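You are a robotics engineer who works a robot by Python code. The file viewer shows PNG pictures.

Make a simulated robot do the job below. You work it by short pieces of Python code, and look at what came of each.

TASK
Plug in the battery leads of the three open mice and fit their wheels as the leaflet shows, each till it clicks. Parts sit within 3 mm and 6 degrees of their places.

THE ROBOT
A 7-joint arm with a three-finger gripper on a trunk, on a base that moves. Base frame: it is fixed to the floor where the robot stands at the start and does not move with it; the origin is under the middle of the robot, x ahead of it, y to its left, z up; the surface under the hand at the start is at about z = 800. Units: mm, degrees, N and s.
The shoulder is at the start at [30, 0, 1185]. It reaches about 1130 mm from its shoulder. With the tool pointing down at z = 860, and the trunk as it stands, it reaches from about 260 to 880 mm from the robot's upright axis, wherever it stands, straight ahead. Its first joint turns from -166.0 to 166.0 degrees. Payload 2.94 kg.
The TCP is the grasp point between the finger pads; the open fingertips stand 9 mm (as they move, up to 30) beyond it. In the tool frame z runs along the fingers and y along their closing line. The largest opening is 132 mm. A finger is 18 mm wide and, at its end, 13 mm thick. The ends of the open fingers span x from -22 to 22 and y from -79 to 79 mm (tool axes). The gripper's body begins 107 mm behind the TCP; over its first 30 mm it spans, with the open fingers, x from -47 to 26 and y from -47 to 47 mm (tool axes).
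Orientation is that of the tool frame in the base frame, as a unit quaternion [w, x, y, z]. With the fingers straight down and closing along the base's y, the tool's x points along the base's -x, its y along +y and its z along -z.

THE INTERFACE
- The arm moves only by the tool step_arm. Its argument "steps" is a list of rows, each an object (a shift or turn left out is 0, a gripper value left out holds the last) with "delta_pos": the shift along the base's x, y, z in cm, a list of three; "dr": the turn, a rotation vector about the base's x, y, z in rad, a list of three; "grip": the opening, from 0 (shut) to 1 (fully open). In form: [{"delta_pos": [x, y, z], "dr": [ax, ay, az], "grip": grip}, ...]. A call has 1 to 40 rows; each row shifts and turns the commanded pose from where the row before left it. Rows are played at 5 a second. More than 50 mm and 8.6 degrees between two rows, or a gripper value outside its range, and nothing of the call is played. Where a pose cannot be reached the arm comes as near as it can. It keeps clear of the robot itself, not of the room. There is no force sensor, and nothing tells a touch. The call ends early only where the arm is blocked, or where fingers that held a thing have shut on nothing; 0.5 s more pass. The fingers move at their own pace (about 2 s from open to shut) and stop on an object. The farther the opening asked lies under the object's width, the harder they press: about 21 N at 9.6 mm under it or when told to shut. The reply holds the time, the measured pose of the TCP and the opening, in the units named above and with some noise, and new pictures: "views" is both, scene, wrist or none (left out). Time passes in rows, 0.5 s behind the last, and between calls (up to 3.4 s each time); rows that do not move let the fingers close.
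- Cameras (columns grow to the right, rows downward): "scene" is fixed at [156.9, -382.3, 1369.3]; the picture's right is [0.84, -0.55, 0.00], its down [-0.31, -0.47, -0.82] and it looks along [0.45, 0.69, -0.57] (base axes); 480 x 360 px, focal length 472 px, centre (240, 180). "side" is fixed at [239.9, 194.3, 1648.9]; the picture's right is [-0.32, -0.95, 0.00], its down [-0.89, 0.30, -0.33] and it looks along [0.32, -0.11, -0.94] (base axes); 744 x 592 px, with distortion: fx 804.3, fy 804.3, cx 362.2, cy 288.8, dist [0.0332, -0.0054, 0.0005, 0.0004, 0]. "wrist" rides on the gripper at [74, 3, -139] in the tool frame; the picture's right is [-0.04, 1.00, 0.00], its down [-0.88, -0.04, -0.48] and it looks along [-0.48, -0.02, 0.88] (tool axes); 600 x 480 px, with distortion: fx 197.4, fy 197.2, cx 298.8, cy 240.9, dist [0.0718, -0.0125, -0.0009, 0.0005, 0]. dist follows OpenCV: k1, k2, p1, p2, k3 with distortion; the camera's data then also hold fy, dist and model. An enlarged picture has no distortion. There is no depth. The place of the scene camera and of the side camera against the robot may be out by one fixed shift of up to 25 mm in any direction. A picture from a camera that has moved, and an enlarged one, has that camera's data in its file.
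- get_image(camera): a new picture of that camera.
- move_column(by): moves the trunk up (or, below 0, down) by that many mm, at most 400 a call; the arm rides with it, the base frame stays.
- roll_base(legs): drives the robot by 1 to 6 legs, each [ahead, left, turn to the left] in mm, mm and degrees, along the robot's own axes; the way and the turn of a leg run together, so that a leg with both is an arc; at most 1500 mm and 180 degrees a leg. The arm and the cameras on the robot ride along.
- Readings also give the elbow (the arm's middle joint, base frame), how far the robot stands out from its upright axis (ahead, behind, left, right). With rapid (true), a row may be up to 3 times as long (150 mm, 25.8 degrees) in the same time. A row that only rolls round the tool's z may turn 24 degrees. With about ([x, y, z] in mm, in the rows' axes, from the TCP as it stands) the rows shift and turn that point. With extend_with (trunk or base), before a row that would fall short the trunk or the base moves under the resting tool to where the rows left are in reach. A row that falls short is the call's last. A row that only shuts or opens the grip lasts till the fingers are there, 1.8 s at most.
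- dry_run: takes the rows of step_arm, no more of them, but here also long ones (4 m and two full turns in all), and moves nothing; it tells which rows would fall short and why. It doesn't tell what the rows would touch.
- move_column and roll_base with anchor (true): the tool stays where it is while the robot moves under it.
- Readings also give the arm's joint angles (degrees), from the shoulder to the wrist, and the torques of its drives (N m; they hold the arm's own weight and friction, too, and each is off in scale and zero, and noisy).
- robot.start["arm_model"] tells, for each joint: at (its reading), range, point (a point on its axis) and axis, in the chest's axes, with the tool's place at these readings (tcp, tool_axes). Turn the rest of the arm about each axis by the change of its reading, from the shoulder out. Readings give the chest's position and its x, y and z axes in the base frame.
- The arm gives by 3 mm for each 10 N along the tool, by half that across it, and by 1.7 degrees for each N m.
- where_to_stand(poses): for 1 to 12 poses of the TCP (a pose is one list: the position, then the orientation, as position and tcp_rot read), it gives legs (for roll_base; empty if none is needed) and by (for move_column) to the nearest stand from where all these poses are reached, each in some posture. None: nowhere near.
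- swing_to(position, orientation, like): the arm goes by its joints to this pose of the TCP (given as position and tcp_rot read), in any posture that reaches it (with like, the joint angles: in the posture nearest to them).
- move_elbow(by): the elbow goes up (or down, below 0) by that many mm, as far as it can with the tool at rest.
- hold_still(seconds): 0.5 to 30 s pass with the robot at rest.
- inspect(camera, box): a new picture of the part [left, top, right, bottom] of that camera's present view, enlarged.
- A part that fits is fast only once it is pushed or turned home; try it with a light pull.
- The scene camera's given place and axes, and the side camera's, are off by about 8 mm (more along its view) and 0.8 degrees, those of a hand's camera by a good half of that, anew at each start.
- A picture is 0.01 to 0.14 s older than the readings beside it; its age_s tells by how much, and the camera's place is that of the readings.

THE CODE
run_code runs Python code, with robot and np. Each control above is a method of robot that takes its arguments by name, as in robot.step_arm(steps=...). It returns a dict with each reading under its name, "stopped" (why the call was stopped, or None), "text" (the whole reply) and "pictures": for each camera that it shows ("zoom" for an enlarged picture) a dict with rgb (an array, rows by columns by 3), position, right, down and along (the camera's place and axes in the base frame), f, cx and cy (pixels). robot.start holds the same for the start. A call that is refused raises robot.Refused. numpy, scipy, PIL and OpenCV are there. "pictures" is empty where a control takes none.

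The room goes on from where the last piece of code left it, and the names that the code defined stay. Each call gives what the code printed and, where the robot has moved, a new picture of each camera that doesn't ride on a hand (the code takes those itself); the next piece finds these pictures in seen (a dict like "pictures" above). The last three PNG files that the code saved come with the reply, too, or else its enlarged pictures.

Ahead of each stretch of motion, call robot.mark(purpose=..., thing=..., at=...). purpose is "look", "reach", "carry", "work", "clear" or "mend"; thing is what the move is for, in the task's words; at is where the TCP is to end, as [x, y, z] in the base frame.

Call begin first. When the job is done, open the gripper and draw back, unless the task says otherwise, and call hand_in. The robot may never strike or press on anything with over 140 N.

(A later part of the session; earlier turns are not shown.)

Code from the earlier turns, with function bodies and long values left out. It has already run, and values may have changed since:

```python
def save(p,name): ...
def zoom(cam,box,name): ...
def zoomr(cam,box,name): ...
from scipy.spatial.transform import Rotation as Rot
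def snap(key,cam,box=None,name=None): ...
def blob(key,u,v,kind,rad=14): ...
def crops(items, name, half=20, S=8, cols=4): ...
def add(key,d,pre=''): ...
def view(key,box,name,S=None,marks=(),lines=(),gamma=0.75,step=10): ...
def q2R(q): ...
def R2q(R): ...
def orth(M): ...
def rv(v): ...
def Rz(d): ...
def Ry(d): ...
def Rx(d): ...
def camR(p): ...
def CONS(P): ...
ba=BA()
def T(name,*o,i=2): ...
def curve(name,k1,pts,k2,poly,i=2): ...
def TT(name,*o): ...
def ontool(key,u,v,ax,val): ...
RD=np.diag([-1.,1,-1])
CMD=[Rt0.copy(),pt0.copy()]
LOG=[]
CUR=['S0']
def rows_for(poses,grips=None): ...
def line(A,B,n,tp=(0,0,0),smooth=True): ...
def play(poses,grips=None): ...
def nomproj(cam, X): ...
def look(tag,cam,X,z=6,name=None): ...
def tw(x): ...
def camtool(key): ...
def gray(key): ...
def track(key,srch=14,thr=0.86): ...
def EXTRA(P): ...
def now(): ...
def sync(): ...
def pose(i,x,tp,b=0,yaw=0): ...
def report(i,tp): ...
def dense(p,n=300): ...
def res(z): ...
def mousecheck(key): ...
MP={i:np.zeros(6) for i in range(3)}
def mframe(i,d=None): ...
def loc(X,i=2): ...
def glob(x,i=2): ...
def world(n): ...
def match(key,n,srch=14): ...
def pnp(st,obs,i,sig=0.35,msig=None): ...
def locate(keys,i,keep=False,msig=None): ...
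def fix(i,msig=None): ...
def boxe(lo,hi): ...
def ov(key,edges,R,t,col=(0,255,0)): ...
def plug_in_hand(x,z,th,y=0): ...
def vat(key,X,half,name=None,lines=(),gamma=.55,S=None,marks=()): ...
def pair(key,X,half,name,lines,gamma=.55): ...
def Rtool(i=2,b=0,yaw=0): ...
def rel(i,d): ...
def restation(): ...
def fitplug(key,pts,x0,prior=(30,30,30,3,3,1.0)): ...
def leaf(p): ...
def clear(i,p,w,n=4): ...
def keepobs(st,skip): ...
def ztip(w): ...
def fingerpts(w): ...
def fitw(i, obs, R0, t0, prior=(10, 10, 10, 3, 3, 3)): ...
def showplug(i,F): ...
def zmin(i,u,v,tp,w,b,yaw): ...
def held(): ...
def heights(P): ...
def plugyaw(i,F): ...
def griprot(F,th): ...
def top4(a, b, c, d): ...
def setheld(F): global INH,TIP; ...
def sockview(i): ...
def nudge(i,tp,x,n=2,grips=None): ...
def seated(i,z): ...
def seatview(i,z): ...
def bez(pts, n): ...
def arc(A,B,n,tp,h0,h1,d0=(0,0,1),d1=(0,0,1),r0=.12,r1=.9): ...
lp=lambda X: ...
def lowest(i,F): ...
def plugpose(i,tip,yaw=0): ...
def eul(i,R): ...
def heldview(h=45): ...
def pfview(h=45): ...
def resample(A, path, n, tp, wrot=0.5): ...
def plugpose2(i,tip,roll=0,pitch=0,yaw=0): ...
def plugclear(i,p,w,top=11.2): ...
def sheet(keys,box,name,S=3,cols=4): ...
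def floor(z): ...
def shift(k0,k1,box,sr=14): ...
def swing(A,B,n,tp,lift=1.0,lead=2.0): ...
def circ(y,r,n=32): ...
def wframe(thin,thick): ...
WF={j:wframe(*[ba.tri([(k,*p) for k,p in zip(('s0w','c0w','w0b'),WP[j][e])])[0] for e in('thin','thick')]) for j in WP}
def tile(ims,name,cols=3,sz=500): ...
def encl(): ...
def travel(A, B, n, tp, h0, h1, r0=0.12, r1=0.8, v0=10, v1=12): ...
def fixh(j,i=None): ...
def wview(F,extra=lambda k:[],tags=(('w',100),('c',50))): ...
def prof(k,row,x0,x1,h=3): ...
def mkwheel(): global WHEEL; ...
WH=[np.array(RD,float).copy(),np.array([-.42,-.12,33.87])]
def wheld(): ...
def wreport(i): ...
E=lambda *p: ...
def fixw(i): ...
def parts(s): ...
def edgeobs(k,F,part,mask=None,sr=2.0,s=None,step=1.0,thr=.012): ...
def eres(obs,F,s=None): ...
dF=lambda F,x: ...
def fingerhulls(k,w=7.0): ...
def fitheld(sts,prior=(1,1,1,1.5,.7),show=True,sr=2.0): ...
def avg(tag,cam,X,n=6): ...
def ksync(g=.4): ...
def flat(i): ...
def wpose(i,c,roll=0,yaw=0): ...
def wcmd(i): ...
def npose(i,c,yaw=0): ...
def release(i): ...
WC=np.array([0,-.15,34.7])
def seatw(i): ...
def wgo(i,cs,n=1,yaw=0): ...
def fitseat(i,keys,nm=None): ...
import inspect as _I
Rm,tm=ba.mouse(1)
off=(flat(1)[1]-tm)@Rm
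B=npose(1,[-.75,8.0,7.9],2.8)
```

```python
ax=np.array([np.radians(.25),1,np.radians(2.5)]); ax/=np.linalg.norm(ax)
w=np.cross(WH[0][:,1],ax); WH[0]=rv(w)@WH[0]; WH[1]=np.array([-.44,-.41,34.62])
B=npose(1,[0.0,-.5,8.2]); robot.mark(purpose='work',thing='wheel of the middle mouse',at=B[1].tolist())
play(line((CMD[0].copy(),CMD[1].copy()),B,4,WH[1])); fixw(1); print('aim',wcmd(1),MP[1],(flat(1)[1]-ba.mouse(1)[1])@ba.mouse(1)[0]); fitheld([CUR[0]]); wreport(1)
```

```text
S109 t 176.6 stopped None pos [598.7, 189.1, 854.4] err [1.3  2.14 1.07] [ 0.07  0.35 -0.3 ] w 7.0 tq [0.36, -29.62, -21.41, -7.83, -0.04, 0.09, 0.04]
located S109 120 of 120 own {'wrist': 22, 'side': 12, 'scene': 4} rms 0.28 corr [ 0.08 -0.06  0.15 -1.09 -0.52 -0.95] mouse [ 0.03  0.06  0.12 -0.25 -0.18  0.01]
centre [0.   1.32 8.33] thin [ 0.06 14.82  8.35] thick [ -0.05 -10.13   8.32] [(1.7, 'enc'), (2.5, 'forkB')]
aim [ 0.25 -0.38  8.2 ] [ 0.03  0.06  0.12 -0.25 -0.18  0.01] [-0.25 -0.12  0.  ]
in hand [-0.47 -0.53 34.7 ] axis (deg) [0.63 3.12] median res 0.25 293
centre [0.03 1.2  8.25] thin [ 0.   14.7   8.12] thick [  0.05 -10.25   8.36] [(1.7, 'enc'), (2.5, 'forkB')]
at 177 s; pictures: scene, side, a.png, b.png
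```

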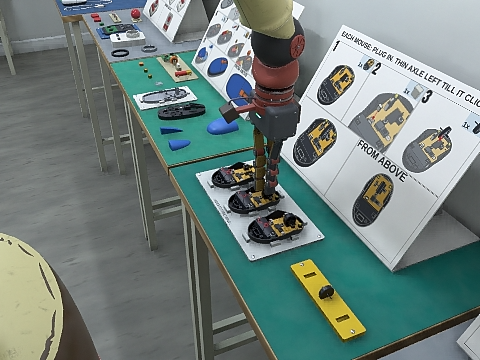

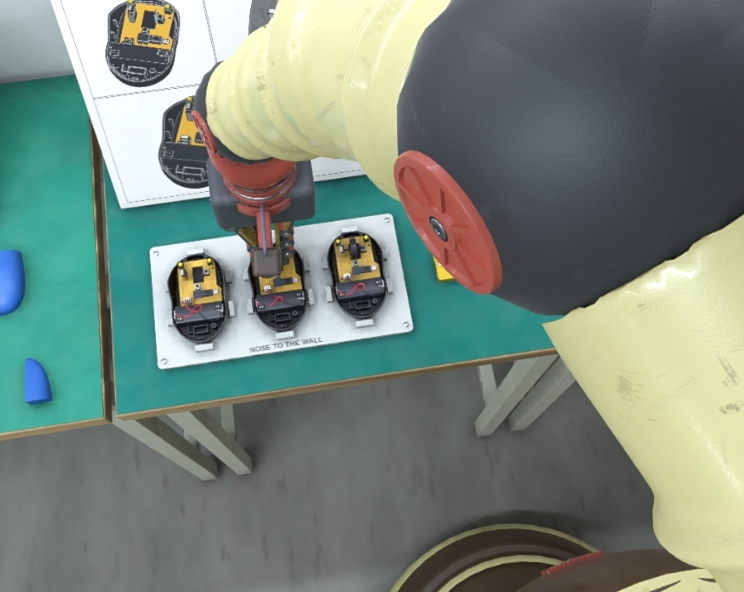

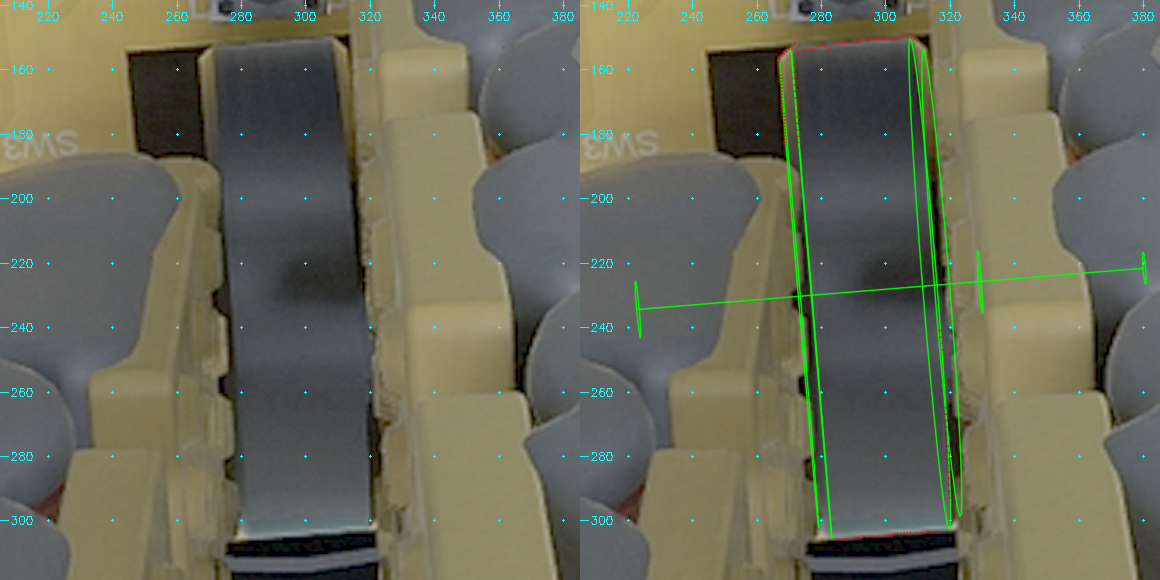

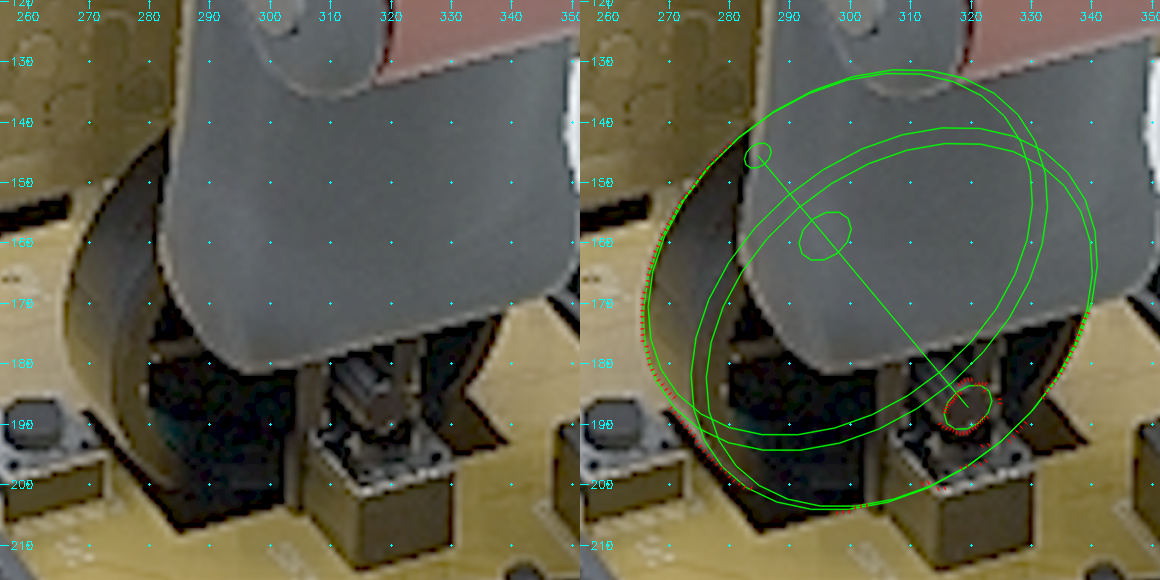

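```python
robot.mark(purpose='clear',thing='wheel of the middle mouse',at=(CMD[1]+[0,0,14]).tolist())
ksync(.6); print(wcmd(1)); A=(CMD[0].copy(),CMD[1].copy())
play([A,A],[None,11]); ks=fixw(1); print(MP[1]); F=fitseat(1,[CUR[0]+'w',CUR[0]+'c'],'a.png')
```

```text
[0.13 0.52 8.19]
S110 t 177.7 stopped None pos [597.4, 187.1, 852.5] err [-0.12 -0.83 -0.9 ] [ 0.09  0.17 -0.09] w 11.2 tq [-0.29, -30.67, -20.99, -8.13, 0.13, 0.07, 0.02]
located S110 120 of 121 own {'wrist': 23, 'side': 10, 'scene': 4} rms 0.27 corr [-0.16 -0.01 -0.08 -0.04  0.08 -0.02] mouse [ 0.08  0.02  0.03  0.22  0.41 -0.01]
centre [-0.45 -0.84  7.28] thin [-0.47 12.66  7.11] thick [ -0.43 -12.29   7.43] [(2.2, 'enc'), (6.3, 'sw3')]
[ 0.08  0.02  0.03  0.22  0.41 -0.01]
m1 centre [0.02 1.18 8.25] thin [ 0.07 14.68  8.13] thick [ -0.01 -10.27   8.36] 213 0.22
at 178 s; pictures: scene, side, a.png
```

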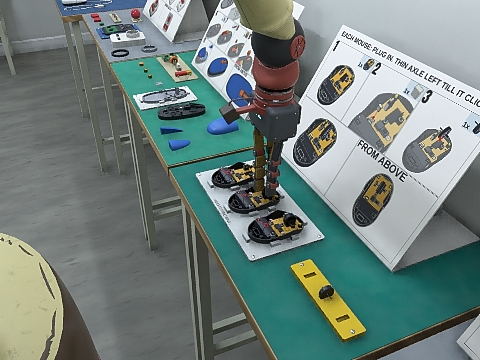

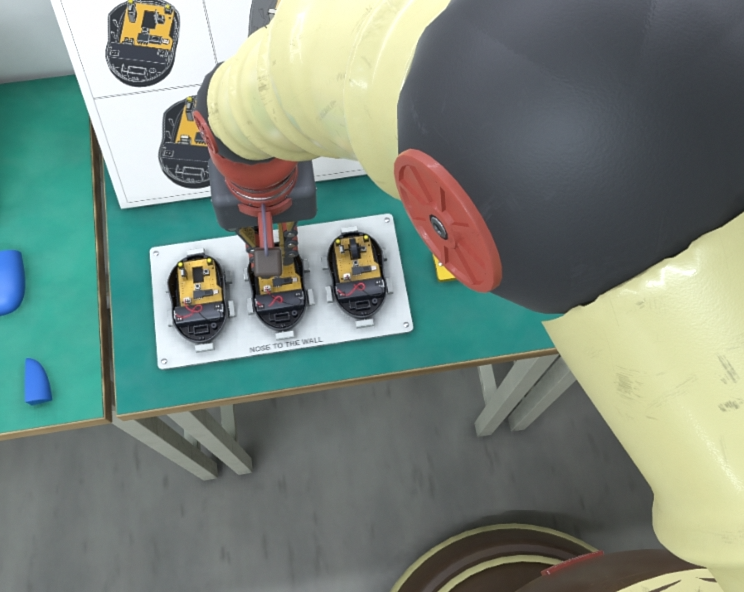

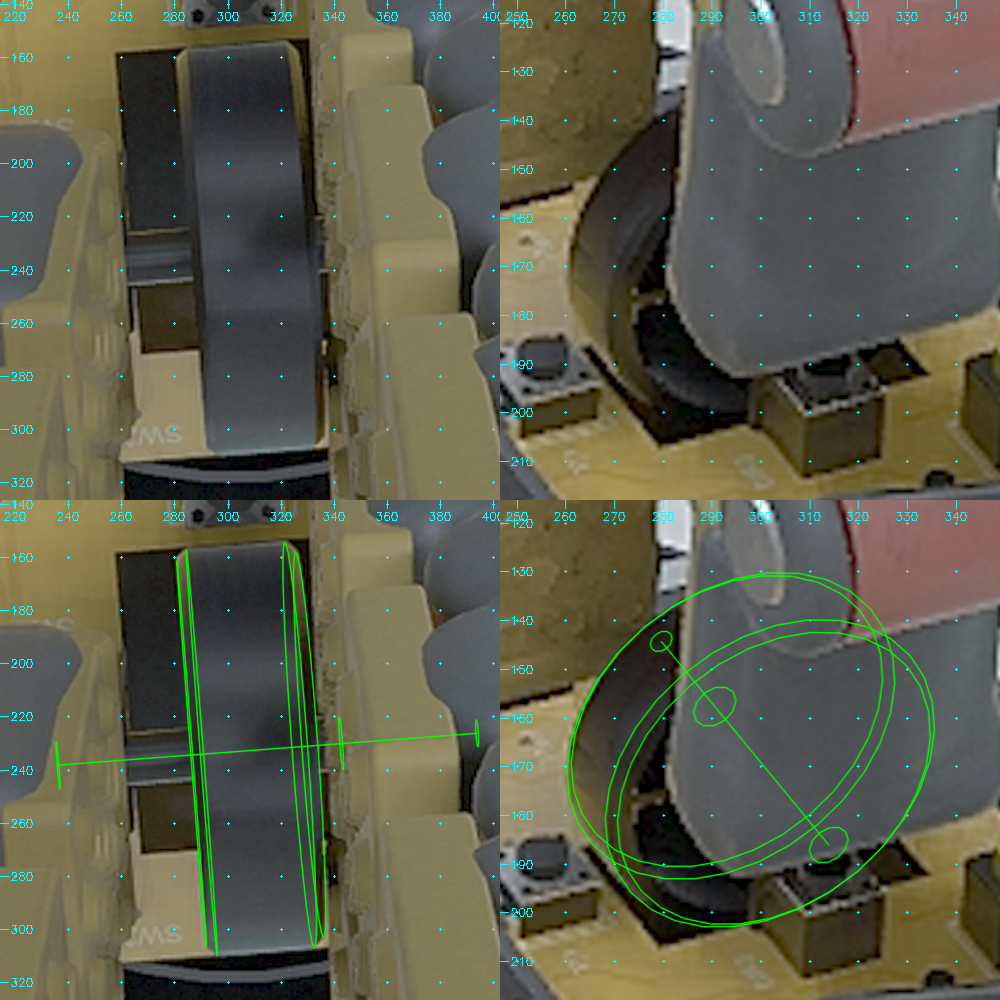

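```python
WH1=[WH[0].copy(),WH[1].copy()]
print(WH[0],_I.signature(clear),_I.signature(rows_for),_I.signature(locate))
ax=np.array([np.radians(.2),1,np.radians(2.0)]); ax/=np.linalg.norm(ax)
H0=rv(np.cross(WH[0][:,1],ax))@WH[0]; H1=np.array([0,-.25,34.7])
Rm,tm=flat(2); R=Rm@H0.T; B=(R,tm+Rm@np.array([0,1.2,8.4])-R@H1)
for w in (7.3,11,13,15,17): print(w,clear(2,B,w,3))
print(LOG[-1]['r']['text'])
for l in LOG[-32:]:
    print(l['st'],l['r']['t'],l['r']['width'],np.round(np.array(l['r']['position'])-l['cmd'][1],1),l['r']['joint torques'])
```

```text
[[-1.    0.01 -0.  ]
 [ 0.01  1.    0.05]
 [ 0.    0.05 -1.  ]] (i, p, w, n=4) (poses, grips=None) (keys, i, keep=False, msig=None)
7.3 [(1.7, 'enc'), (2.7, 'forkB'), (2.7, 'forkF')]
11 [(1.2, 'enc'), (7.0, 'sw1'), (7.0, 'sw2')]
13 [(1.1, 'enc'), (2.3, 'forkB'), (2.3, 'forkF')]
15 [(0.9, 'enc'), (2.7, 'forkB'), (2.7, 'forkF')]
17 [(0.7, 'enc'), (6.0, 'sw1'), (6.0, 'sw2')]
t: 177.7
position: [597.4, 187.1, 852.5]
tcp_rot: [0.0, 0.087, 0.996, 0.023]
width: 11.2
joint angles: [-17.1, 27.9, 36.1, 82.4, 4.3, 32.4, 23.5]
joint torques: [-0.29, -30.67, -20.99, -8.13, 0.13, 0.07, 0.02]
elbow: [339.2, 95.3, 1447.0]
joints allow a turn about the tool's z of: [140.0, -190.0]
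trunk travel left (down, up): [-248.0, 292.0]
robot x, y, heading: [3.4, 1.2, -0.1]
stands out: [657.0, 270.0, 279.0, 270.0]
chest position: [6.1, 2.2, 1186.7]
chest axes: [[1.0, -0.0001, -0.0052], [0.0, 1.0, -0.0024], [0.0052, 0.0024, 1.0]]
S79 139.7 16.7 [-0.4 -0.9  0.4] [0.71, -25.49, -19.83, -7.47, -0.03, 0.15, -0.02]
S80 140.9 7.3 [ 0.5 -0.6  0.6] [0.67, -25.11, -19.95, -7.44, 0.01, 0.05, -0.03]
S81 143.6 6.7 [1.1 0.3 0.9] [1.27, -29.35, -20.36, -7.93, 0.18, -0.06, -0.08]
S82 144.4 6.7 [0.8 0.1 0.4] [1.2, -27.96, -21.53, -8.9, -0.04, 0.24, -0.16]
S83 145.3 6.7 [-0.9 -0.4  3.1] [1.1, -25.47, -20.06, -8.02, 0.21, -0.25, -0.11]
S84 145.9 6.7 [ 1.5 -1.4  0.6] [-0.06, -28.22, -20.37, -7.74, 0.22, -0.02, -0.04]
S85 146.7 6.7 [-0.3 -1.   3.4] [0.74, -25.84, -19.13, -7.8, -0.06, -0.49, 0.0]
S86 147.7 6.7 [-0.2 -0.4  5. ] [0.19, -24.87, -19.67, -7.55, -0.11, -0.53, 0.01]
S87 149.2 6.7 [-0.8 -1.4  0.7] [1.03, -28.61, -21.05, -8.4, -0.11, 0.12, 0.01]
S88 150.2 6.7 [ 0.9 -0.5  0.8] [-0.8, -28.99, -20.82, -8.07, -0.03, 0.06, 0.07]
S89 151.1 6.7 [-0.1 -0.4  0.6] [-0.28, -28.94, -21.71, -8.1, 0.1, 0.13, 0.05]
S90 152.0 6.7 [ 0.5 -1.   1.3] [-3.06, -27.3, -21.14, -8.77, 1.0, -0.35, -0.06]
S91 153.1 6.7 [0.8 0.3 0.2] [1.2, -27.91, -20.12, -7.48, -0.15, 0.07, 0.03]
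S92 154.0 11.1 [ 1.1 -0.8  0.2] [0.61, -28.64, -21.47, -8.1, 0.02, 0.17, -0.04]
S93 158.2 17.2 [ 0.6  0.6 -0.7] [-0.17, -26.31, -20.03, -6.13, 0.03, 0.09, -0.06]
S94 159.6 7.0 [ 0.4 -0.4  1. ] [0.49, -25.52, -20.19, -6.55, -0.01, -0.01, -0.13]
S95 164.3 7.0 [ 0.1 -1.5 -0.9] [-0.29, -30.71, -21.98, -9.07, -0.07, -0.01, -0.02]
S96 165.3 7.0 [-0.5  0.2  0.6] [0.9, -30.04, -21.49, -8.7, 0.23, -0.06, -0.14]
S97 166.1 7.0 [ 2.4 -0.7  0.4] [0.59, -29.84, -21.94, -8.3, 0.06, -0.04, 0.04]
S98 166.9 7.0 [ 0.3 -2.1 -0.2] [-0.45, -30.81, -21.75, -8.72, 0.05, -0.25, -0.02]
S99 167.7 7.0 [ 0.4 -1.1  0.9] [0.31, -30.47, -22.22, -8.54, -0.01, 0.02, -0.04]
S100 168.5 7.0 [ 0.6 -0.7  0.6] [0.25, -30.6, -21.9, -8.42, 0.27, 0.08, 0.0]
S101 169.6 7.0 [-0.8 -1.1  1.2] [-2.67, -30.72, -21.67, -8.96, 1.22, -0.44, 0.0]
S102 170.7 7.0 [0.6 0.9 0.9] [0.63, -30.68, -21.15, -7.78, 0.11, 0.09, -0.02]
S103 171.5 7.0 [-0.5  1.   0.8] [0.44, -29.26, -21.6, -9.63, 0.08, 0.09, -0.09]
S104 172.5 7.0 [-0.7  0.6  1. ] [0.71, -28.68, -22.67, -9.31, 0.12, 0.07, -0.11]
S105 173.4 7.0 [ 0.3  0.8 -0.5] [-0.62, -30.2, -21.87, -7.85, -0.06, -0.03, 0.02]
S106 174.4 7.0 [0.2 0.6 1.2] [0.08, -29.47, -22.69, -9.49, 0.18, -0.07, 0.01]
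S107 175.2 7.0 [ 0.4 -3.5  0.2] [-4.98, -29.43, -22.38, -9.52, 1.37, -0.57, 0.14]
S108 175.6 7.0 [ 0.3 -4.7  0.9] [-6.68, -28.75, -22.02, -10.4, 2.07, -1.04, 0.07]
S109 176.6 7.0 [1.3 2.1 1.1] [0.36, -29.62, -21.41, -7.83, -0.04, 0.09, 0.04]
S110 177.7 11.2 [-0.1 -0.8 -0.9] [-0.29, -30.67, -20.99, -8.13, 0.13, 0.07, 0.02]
at 178 s; pictures: none, as the robot has not moved
```

```python
WH[0]=H0; WH[1]=np.array([0,-.25,35.3])
B=wpose(2,[0,1.2,8.4]); robot.mark(purpose='reach',thing='wheel of the right mouse',at=B[1].tolist())
ksync(.3)
A=(CMD[0].copy(),CMD[1]+ba.mouse(1)[0]@np.array([0,1.2,0]))
path=travel(A,B,11,WC,28,28,v0=10,v1=10)
print([ (np.round(loc(p[1]+p[0]@WC,1),1).tolist()) for p in path])
print([min(clear(1,p,13,1)[0][0],clear(2,p,14.5,1)[0][0]) for p in path])
play(path,[None,None,14.5]+[None]*8); ks=fixw(2); print(MP[2]); F=fitseat(2,[CUR[0]+'w',CUR[0]+'c'],'a.png'); R,t=now(); print('in tool',(F[1]-t)@R,clear(2,now(),14.5,2),clear(2,now(),7,2))
```

```text
[[-0.8, 1.3, 9.5], [-0.8, 1.3, 15.5], [-0.8, 0.0, 26.5], [-0.7, -13.9, 33.2], [-0.6, -33.0, 35.1], [-0.4, -53.3, 35.4], [-0.2, -72.4, 34.0], [-0.1, -86.5, 27.7], [-0.1, -87.8, 16.7], [-0.1, -87.8, 10.7], [-0.1, -87.9, 9.1]]
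[2.3, 8.3, 19.3, 30.7, 34.7, 30.3, 28.0, 20.1, 9.1, 3.1, 1.5]
S111 t 180.1 stopped None pos [583.0, 99.8, 855.7] err [-0.61 -1.36  1.48] [ 0.19 -0.05 -0.17] w 14.4 tq [-0.44, -27.38, -20.85, -7.98, 0.19, 0.0, 0.0]
located S111 82 of 82 own {'wrist': 20, 'side': 10, 'scene': 6} rms 0.25 corr [-0.06 -0.01 -0.    0.28  0.35 -0.15] mouse [ 0.06 -0.   -0.07  0.29 -0.71  0.03]
centre [-0.16  0.26  9.7 ] thin [-0.12 13.76  9.72] thick [ -0.19 -11.19   9.68] [(4.0, 'enc'), (4.8, 'forkB')]
[ 0.06 -0.   -0.07  0.29 -0.71  0.03]
m2 centre [-0.03  1.16  8.39] thin [-0.03 14.66  8.3 ] thick [ -0.04 -10.29   8.46] 221 0.26
in tool [-0.11  0.61 36.65] [(2.9, 'enc'), (5.9, 'forkB')] [(4.0, 'enc'), (4.8, 'forkB')]
at 180 s; pictures: scene, side, a.png
```

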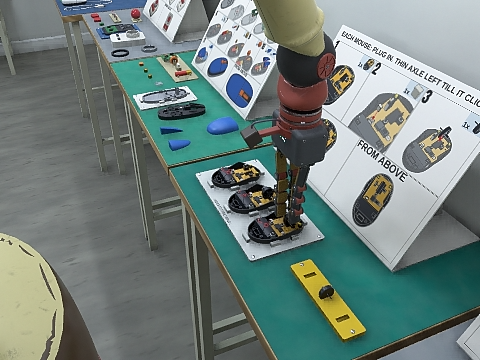

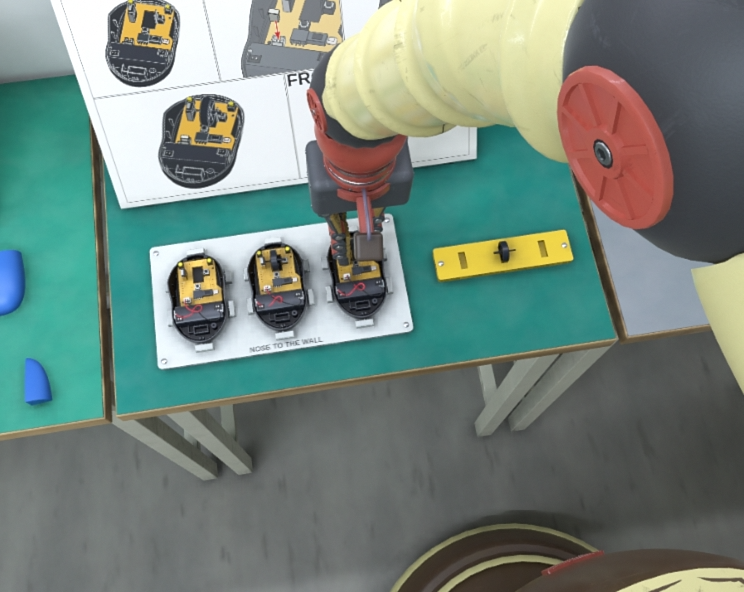

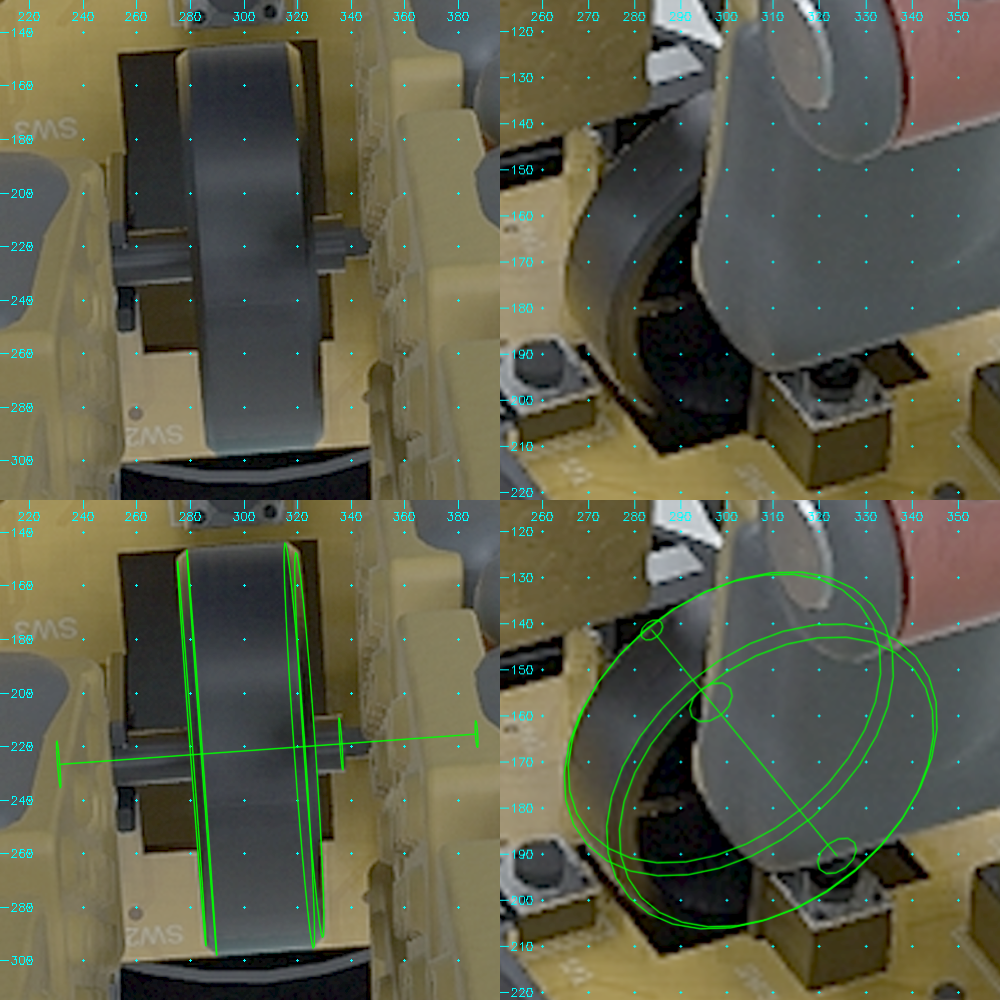

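```python
ksync(.4); B=wpose(2,[0,1.7,8.1])
play([B,B],[None,0]); ks=fixw(2); R,t=now(); Fs=seatw(2); WH[0]=R.T@Fs[0]; WH[1]=(glob([-.03,1.17,8.4],2)-t)@R; print(WH[1]); fitheld([CUR[0]]); wreport(2); print(MP[2],wcmd(2))
```

```text
S112 t 181.2 stopped None pos [585.2, 101.0, 854.9] err [ 1.48 -0.64  0.98] [ 0.08 -0.05  0.29] w 7.3 tq [0.3, -28.15, -21.87, -8.52, 0.16, 0.03, -0.13]
located S112 82 of 82 own {'wrist': 19, 'side': 9, 'scene': 5} rms 0.25 corr [ 0.03  0.04  0.05 -1.24  0.22 -0.62] mouse [ 0.03 -0.02  0.02  0.23 -0.76  0.04]
centre [0.37 1.4  8.42] thin [ 0.31 14.9   8.44] thick [  0.42 -10.05   8.4 ] [(2.3, 'enc'), (3.4, 'forkB')]
[ 0.4  -0.48 35.31]
in hand [ 0.35 -0.48 35.38] axis (deg) [0.07 2.63] median res 0.28 307
centre [0.02 1.18 8.32] thin [-0.01 14.68  8.19] thick [  0.04 -10.27   8.43] [(2.3, 'enc'), (3.4, 'forkB')]
[ 0.03 -0.02  0.02  0.23 -0.76  0.04] [-0.29  1.48  8.01]
at 181 s; pictures: scene, side, a.png, b.png
```

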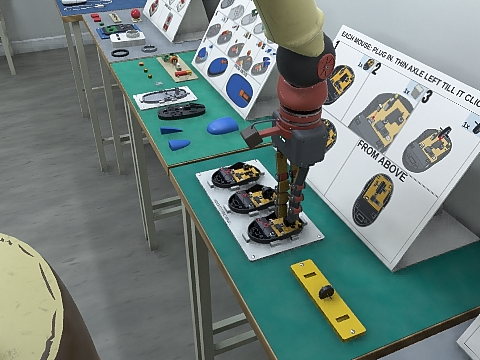

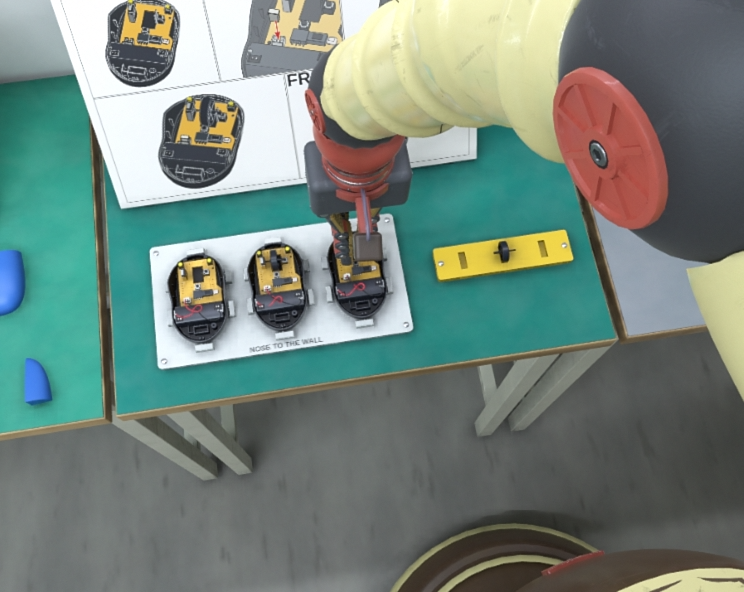

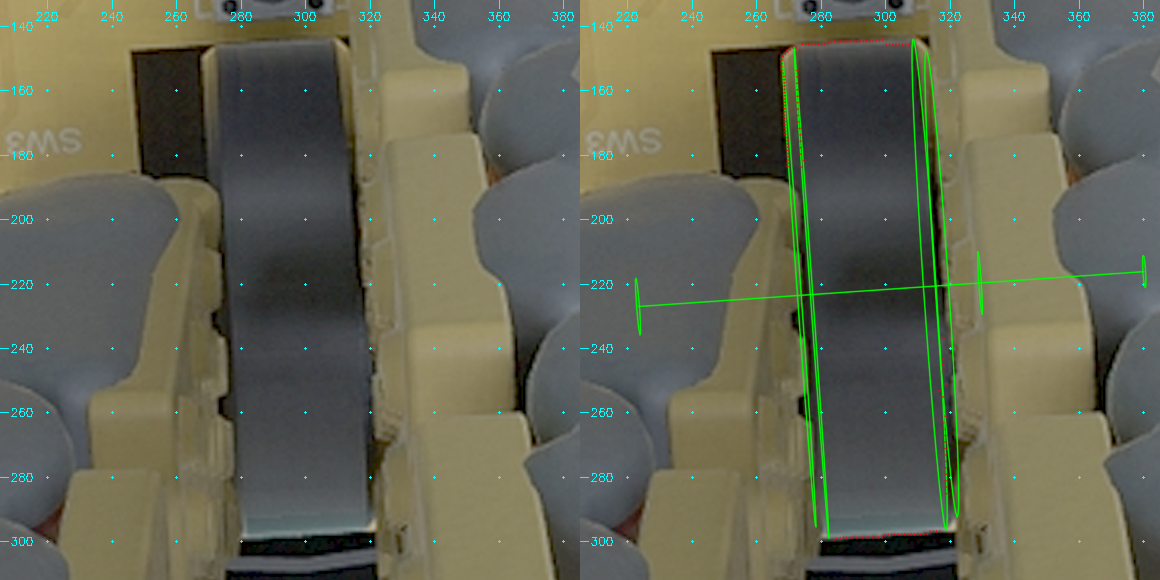

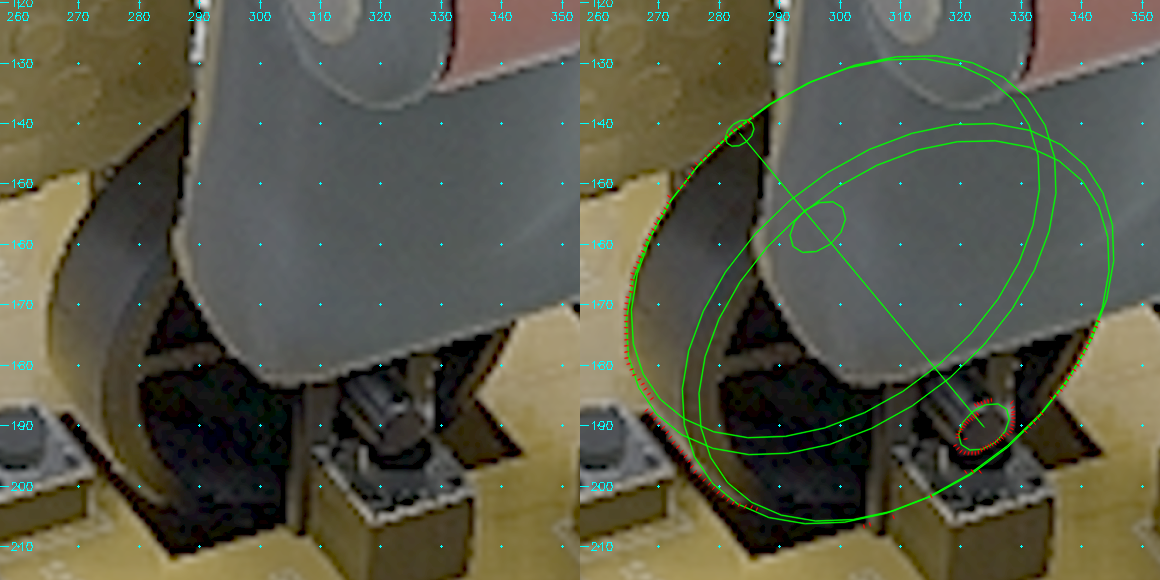

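```python
R,t=now(); WH[0]=R.T@seatw(2)[0]
B=npose(2,[-.3,7.3,7.9],2.7); robot.mark(purpose='work',thing='wheel of the right mouse',at=B[1].tolist())
play(line((CMD[0].copy(),CMD[1].copy()),B,4,WH[1])); fixw(2); print('aim',wcmd(2),MP[2]); H=[WH[0].copy(),WH[1].copy()]; fitheld([CUR[0]]); wreport(2); WH[0],WH[1]=H
```

```text
S113 t 182.2 stopped None pos [585.3, 104.3, 854.8] err [ 0.68 -3.81  0.99] [-0.25 -0.21 -0.2 ] w 7.3 tq [-5.2, -27.19, -21.4, -9.48, 1.59, -0.23, 0.08]
located S113 81 of 83 own {'wrist': 17, 'side': 8, 'scene': 5} rms 0.34 corr [-0.2   0.05  0.04 -1.01  0.16  0.15] mouse [-1.25 -0.03  3.47  0.24  0.02  0.78]
centre [0.03 1.37 8.3 ] thin [ 0.25 14.87  8.49] thick [ -0.16 -10.07   8.13] [(2.5, 'enc'), (3.2, 'forkB')]
aim [-0.15  5.49  7.9 ] [-1.25 -0.03  3.47  0.24  0.02  0.78]
in hand [ 0.38 -0.66 35.41] axis (deg) [0.43 3.33] median res 0.29 305
centre [-0.01  1.2   8.26] thin [ 0.1  14.69  8.16] thick [ -0.1  -10.25   8.34] [(2.5, 'enc'), (3.2, 'forkB')]
at 182 s; pictures: scene, side, a.png, b.png
```

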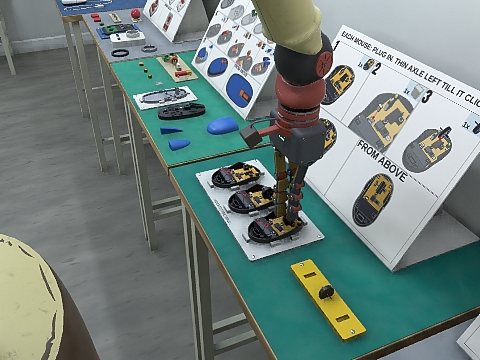

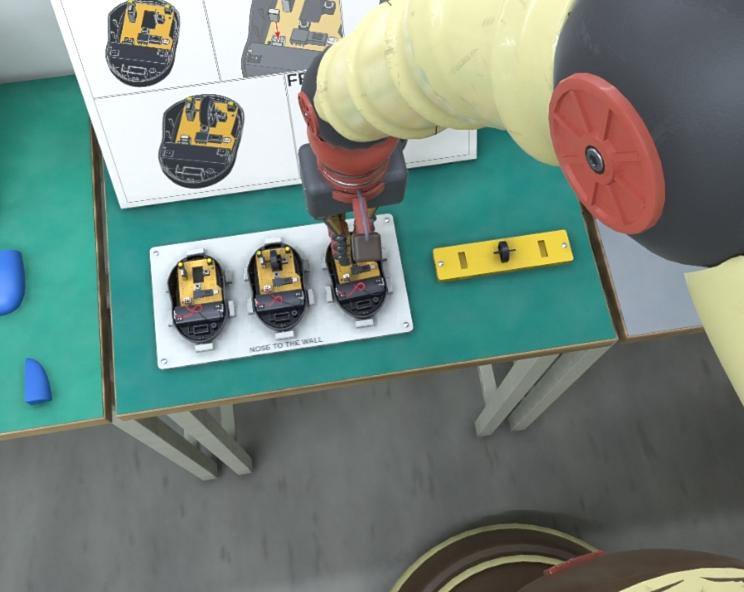

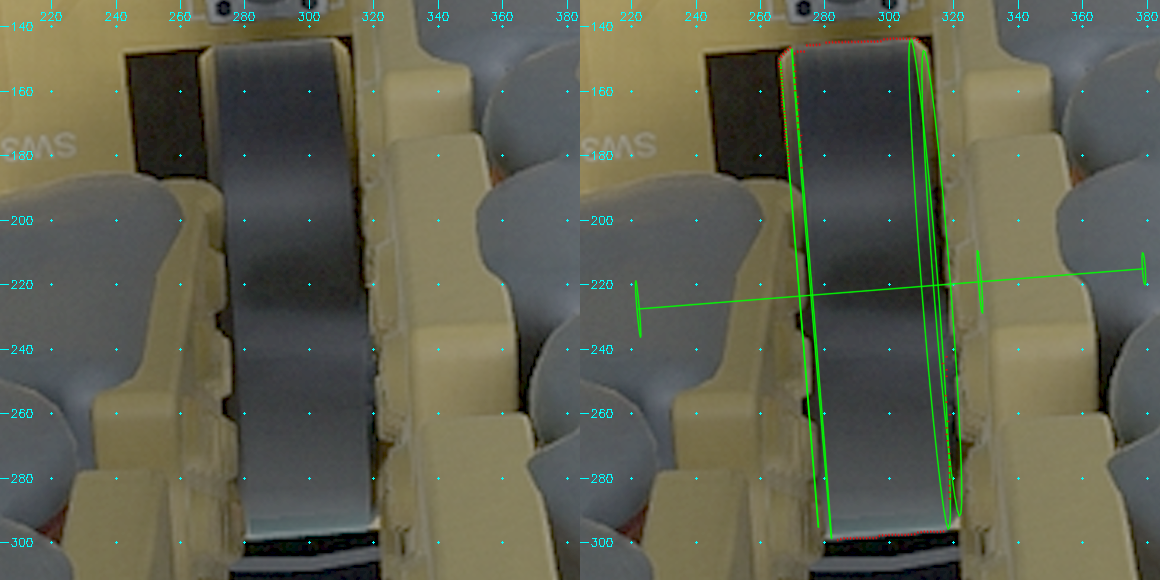

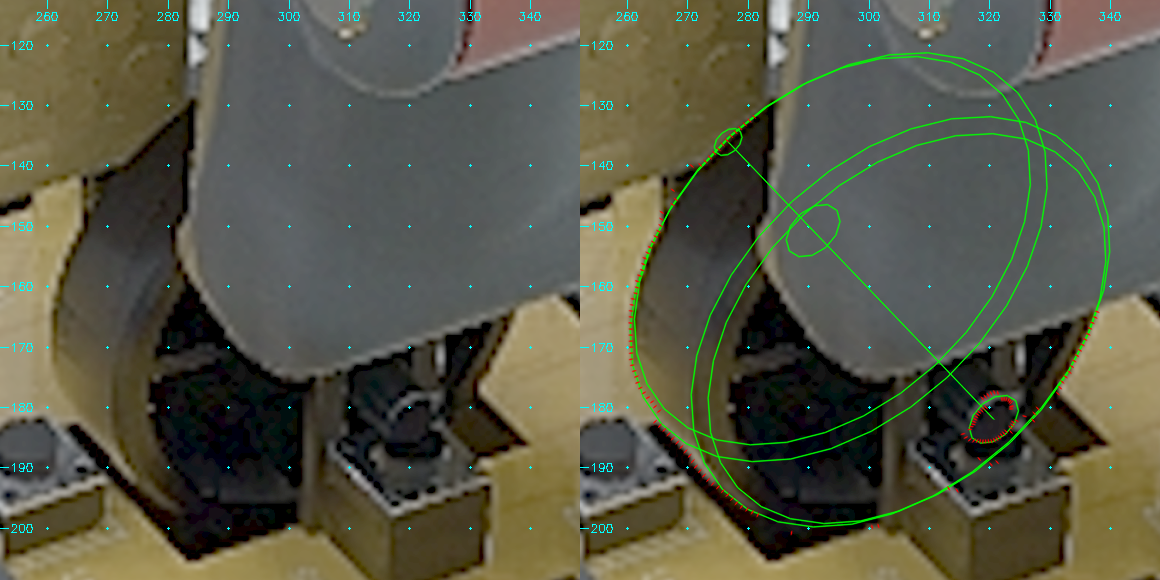

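```python
B=npose(2,[0.0,.2,8.1])
play(line((CMD[0].copy(),CMD[1].copy()),B,4,WH[1])); fixw(2); print('aim',wcmd(2),MP[2],(flat(2)[1]-ba.mouse(2)[1])@ba.mouse(2)[0]); fitheld([CUR[0]]); wreport(2)
print(WF[1][1],WF[1][0]); print(LOG[-1]['r']['text'])
```

```text
S114 t 183.4 stopped None pos [583.5, 101.7, 854.0] err [-0.2   0.64 -0.01] [ 0.22 -0.09  0.33] w 7.3 tq [1.92, -27.78, -21.11, -7.11, -0.14, 0.02, -0.05]
located S114 82 of 83 own {'wrist': 16, 'side': 9, 'scene': 7} rms 0.24 corr [-0.04 -0.    0.03  0.27 -0.17  0.33] mouse [-0.13  0.03  0.56 -0.01 -0.8   0.1 ]
centre [0.03 1.29 8.35] thin [ 0.08 14.79  8.42] thick [ -0.01 -10.16   8.28] [(2.4, 'enc'), (3.3, 'forkB')]
aim [0.01 0.71 8.1 ] [-0.13  0.03  0.56 -0.01 -0.8   0.1 ] [-0.01 -0.51  0.  ]
in hand [ 0.39 -0.57 35.47] axis (deg) [0.57 3.09] median res 0.27 304
centre [-0.01  1.2   8.26] thin [-0.11 14.7   8.1 ] thick [  0.07 -10.25   8.4 ] [(2.4, 'enc'), (3.3, 'forkB')]
[528.98 -57.29 813.63] [[-0.99 -0.17  0.  ]
 [ 0.17 -0.99  0.  ]
 [-0.    0.    1.  ]]
t: 183.4
position: [583.5, 101.7, 854.0]
tcp_rot: [0.003, 0.08, 0.997, 0.02]
width: 7.3
joint angles: [-9.2, 23.7, 38.4, 87.3, 4.3, 29.5, 14.7]
joint torques: [1.92, -27.78, -21.11, -7.11, -0.14, 0.02, -0.05]
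elbow: [335.2, 49.8, 1458.9]
joints allow a turn about the tool's z of: [150.0, -180.0]
trunk travel left (down, up): [-248.0, 292.0]
robot x, y, heading: [3.4, 1.3, -0.1]
stands out: [637.0, 270.0, 277.0, 270.0]
chest position: [5.8, 2.8, 1187.2]
chest axes: [[1.0, 0.0003, -0.0049], [-0.0004, 1.0, -0.0017], [0.0049, 0.0017, 1.0]]
at 183 s; pictures: scene, side, a.png, b.png
```

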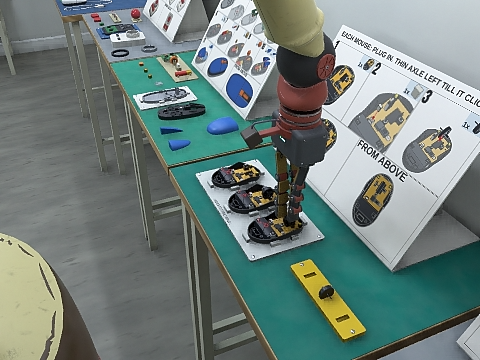

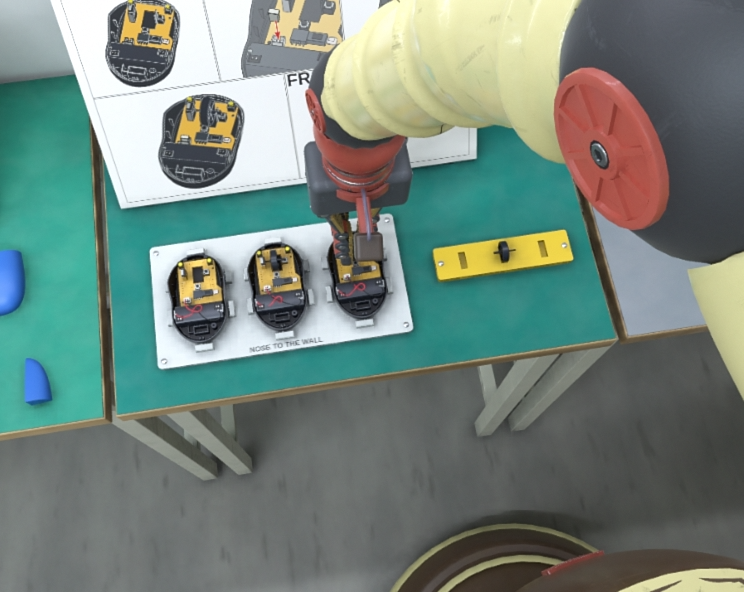

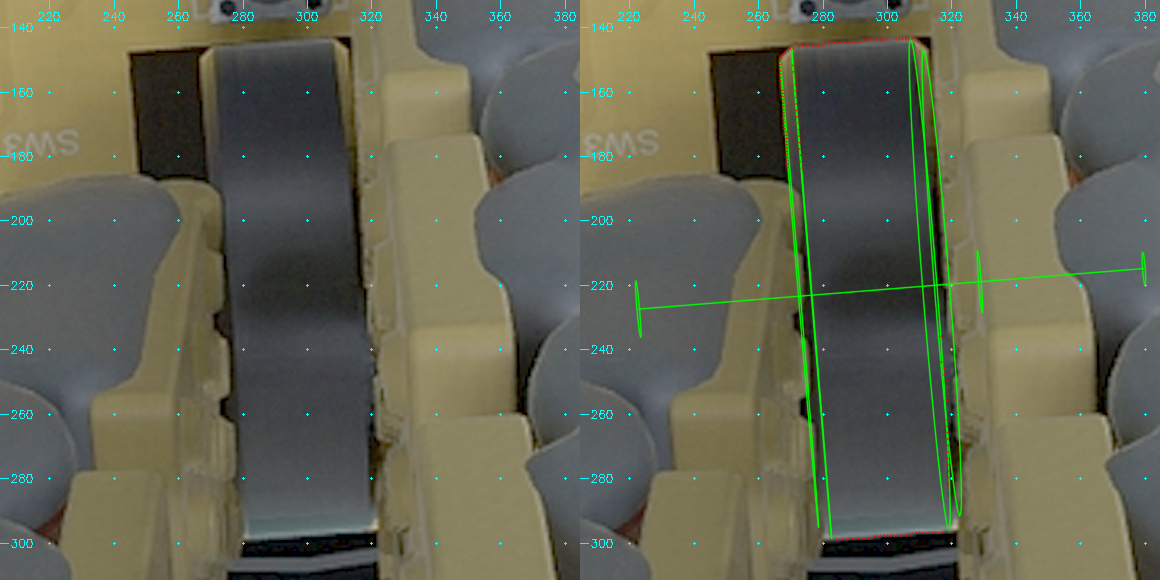

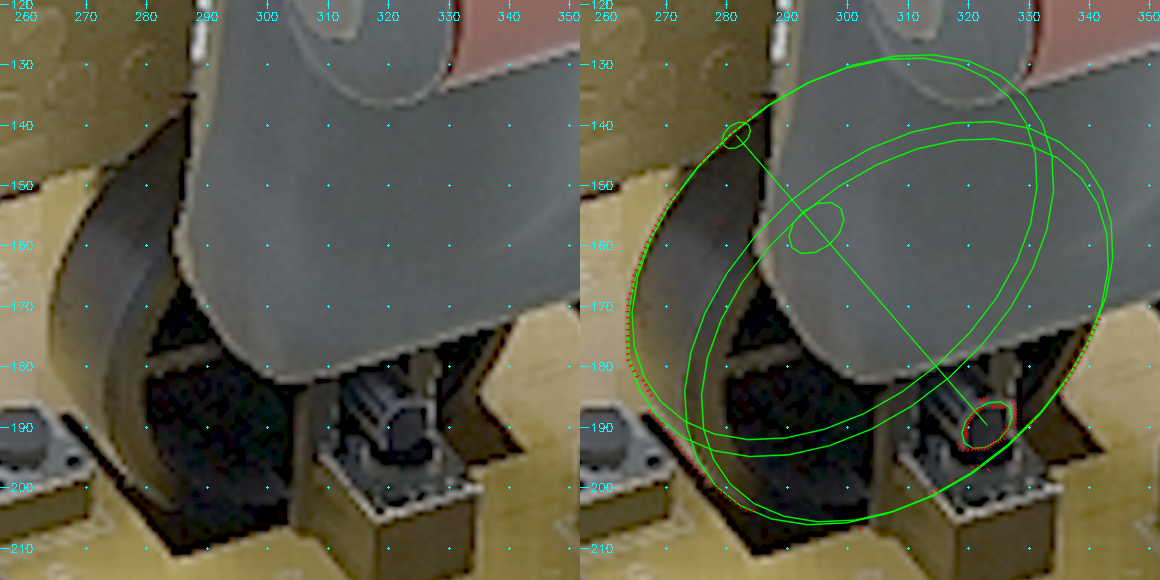

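```python
def turnpath(A,B,n,tp,h0,h1,k0,k1,ang,v0=11,v1=11,ramp=3):
    # positions as in travel; the hand turns by ang (deg) about base z from row k0 to k1, the small rest is blended in
    tp=np.array(tp,float); P=[p[1]+p[0]@tp for p in travel(A,(A[0],B[1]+B[0]@tp-A[0]@tp),n,tp,h0,h1,v0=v0,v1=v1)]
    j=np.arange(1,n+1); v=np.clip(np.minimum(j-k0+.5,k1-j+.5)/ramp,0,1); k=np.cumsum(v)/v.sum()
    rest=Rot.from_matrix((Rz(ang)@A[0]).T@B[0]).as_rotvec()
    Rs=[Rz(ang*kk)@A[0]@rv(rest*kk) for kk in k]
    return [(R,p-R@tp) for R,p in zip(Rs,P)]
ksync(.6); A=(CMD[0].copy(),CMD[1].copy())
Rg=WF[1][0]@RD; Rg=Rot.from_matrix(Rg).as_matrix(); B=(Rg,WF[1][1]+[0,0,1.0]-Rg@WC)
path=turnpath(A,B,34,WC,48,40,6,31,180)
for p in path: print(np.round(p[1]+p[0]@WC,1),round(np.degrees(np.arctan2(-p[0][1,0],-p[0][0,0])),1))
rows=rows_for([A,A]+path,[None,12]+[None]*12+[17]+[None]*21); print(max(np.degrees(np.linalg.norm(r.get('dr',[0,0,0]))) for r in rows),len(rows))
print(robot.dry_run(steps=rows)['text'])
```

```text
[584.  102.5 819.7] -9.3
[584.  102.5 820.5] -9.3
[584.  102.5 822.1] -9.3
[584.  102.5 824.4] -9.3
[584.  102.5 827.7] -9.3
[584.  102.5 831.9] -8.0
[584.  102.4 837.1] -4.1
[583.8 101.7 843.2] 2.4
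[582.8  99.  849.7] 10.2
[580.8  93.1 854.7] 18.0
[578.1  85.2 857.6] 25.8
[575.   76.2 859.2] 33.7
[571.6  66.6 860. ] 41.5
[568.1  56.4 860.3] 49.3
[564.5  45.8 860.2] 57.1
[560.7  34.9 859.8] 64.9
[557.   24.  859.1] 72.7
[553.2  13.  858.2] 80.5
[549.5   2.2 857.2] 88.3
[545.9  -8.3 855.9] 96.1
[542.4 -18.4 854.3] 103.9
[539.1 -27.9 852.5] 111.7
[536.  -36.8 850.3] 119.6
[533.3 -44.7 847.5] 127.4
[531.  -51.4 843.6] 135.2
[529.5 -55.7 838.2] 143.0
[529.  -57.1 832.2] 150.8
[529.  -57.3 827. ] 158.6
[529.  -57.3 822.8] 165.1
[529.  -57.3 819.5] 169.0
[529.  -57.3 817.2] 170.3
[529.  -57.3 815.6] 170.3
[529.  -57.3 814.9] 170.3
[529.  -57.3 814.6] 170.3
7.809458054553416 36
every row is in reach
at 183 s; pictures: scene, side
```

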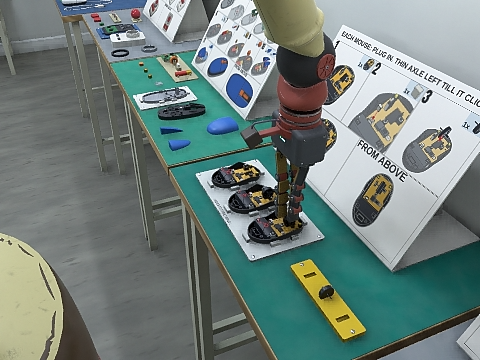

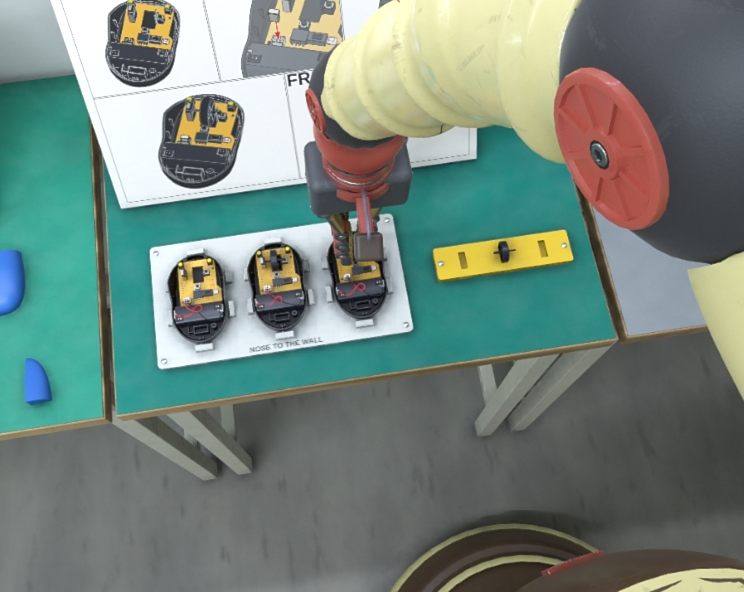

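```python
path=turnpath(A,B,34,WC,48,40,6,29,180,ramp=2)
robot.mark(purpose='clear',thing='wheel of the right mouse',at=(A[1]+[0,0,12]).tolist())
play([A,A],[None,12]); ks=fixw(2); F=fitseat(2,[CUR[0]+'w',CUR[0]+'c']); R,t=now(); print('in tool',(F[1]-t)@R)
robot.mark(purpose='reach',thing='wheel for the left mouse',at=B[1].tolist())
g=[None]*10+[17]+[None]*23
d=robot.dry_run(steps=rows_for(path,g))['text']; print(d)
if 'every row' in d:
    r=play(path,g); print(r['text'])
    ks=[look('w','wrist',tw([0,0,30]),6),look('c','scene',WF[1][1]+[0,0,8],6),look('s','side',WF[1][1],6)]
```

```text
S115 t 184.4 stopped None pos [584.3, 101.8, 853.8] err [ 0.56  0.46 -0.4 ] [-0.01 -0.02  0.11] w 12.4 tq [0.32, -28.45, -20.86, -7.89, 0.14, -0.06, -0.05]
located S115 85 of 86 own {'wrist': 19, 'side': 10, 'scene': 9} rms 0.26 corr [-0.03  0.05 -0.04 -0.16 -0.54 -0.16] mouse [ 0.   -0.    0.42  0.2  -0.78  0.02]
centre [0.17 1.   7.62] thin [ 0.06 14.49  7.4 ] thick [  0.27 -10.45   7.81] [(1.7, 'enc'), (2.7, 'forkB')]
m2 centre [-0.07  1.18  8.45] thin [-0.06 14.68  8.39] thick [ -0.07 -10.27   8.5 ] 207 0.31
in tool [ 0.63 -0.35 34.65]
every row is in reach
S116 t 192.6 stopped None pos [529.1, -57.5, 849.4] err [ 0.14 -0.09  0.07] [-1.09  0.2  -0.53] w 17.0 tq [-0.26, -25.69, -20.54, -6.07, 0.01, -0.02, 0.01]
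t: 192.6
position: [529.1, -57.5, 849.4]
tcp_rot: [0.01, 0.996, -0.089, -0.001]
width: 17.0
joint angles: [6.1, 17.7, 42.6, 94.2, -2.6, 25.3, -173.6]
joint torques: [-0.26, -25.69, -20.54, -6.07, 0.01, -0.02, 0.01]
elbow: [312.1, -27.6, 1474.4]
joints allow a turn about the tool's z of: [350.0, 0.0]
trunk travel left (down, up): [-248.0, 292.0]
robot x, y, heading: [3.4, 1.2, -0.1]
stands out: [625.0, 270.0, 275.0, 270.0]
chest position: [5.9, 0.0, 1185.9]
chest axes: [[1.0, 0.0, -0.0046], [0.0, 1.0, -0.0005], [0.0046, 0.0005, 1.0]]
at 193 s; pictures: scene, side, 1048_zoom.png, 1049_zoom.png, 1050_zoom.png
```

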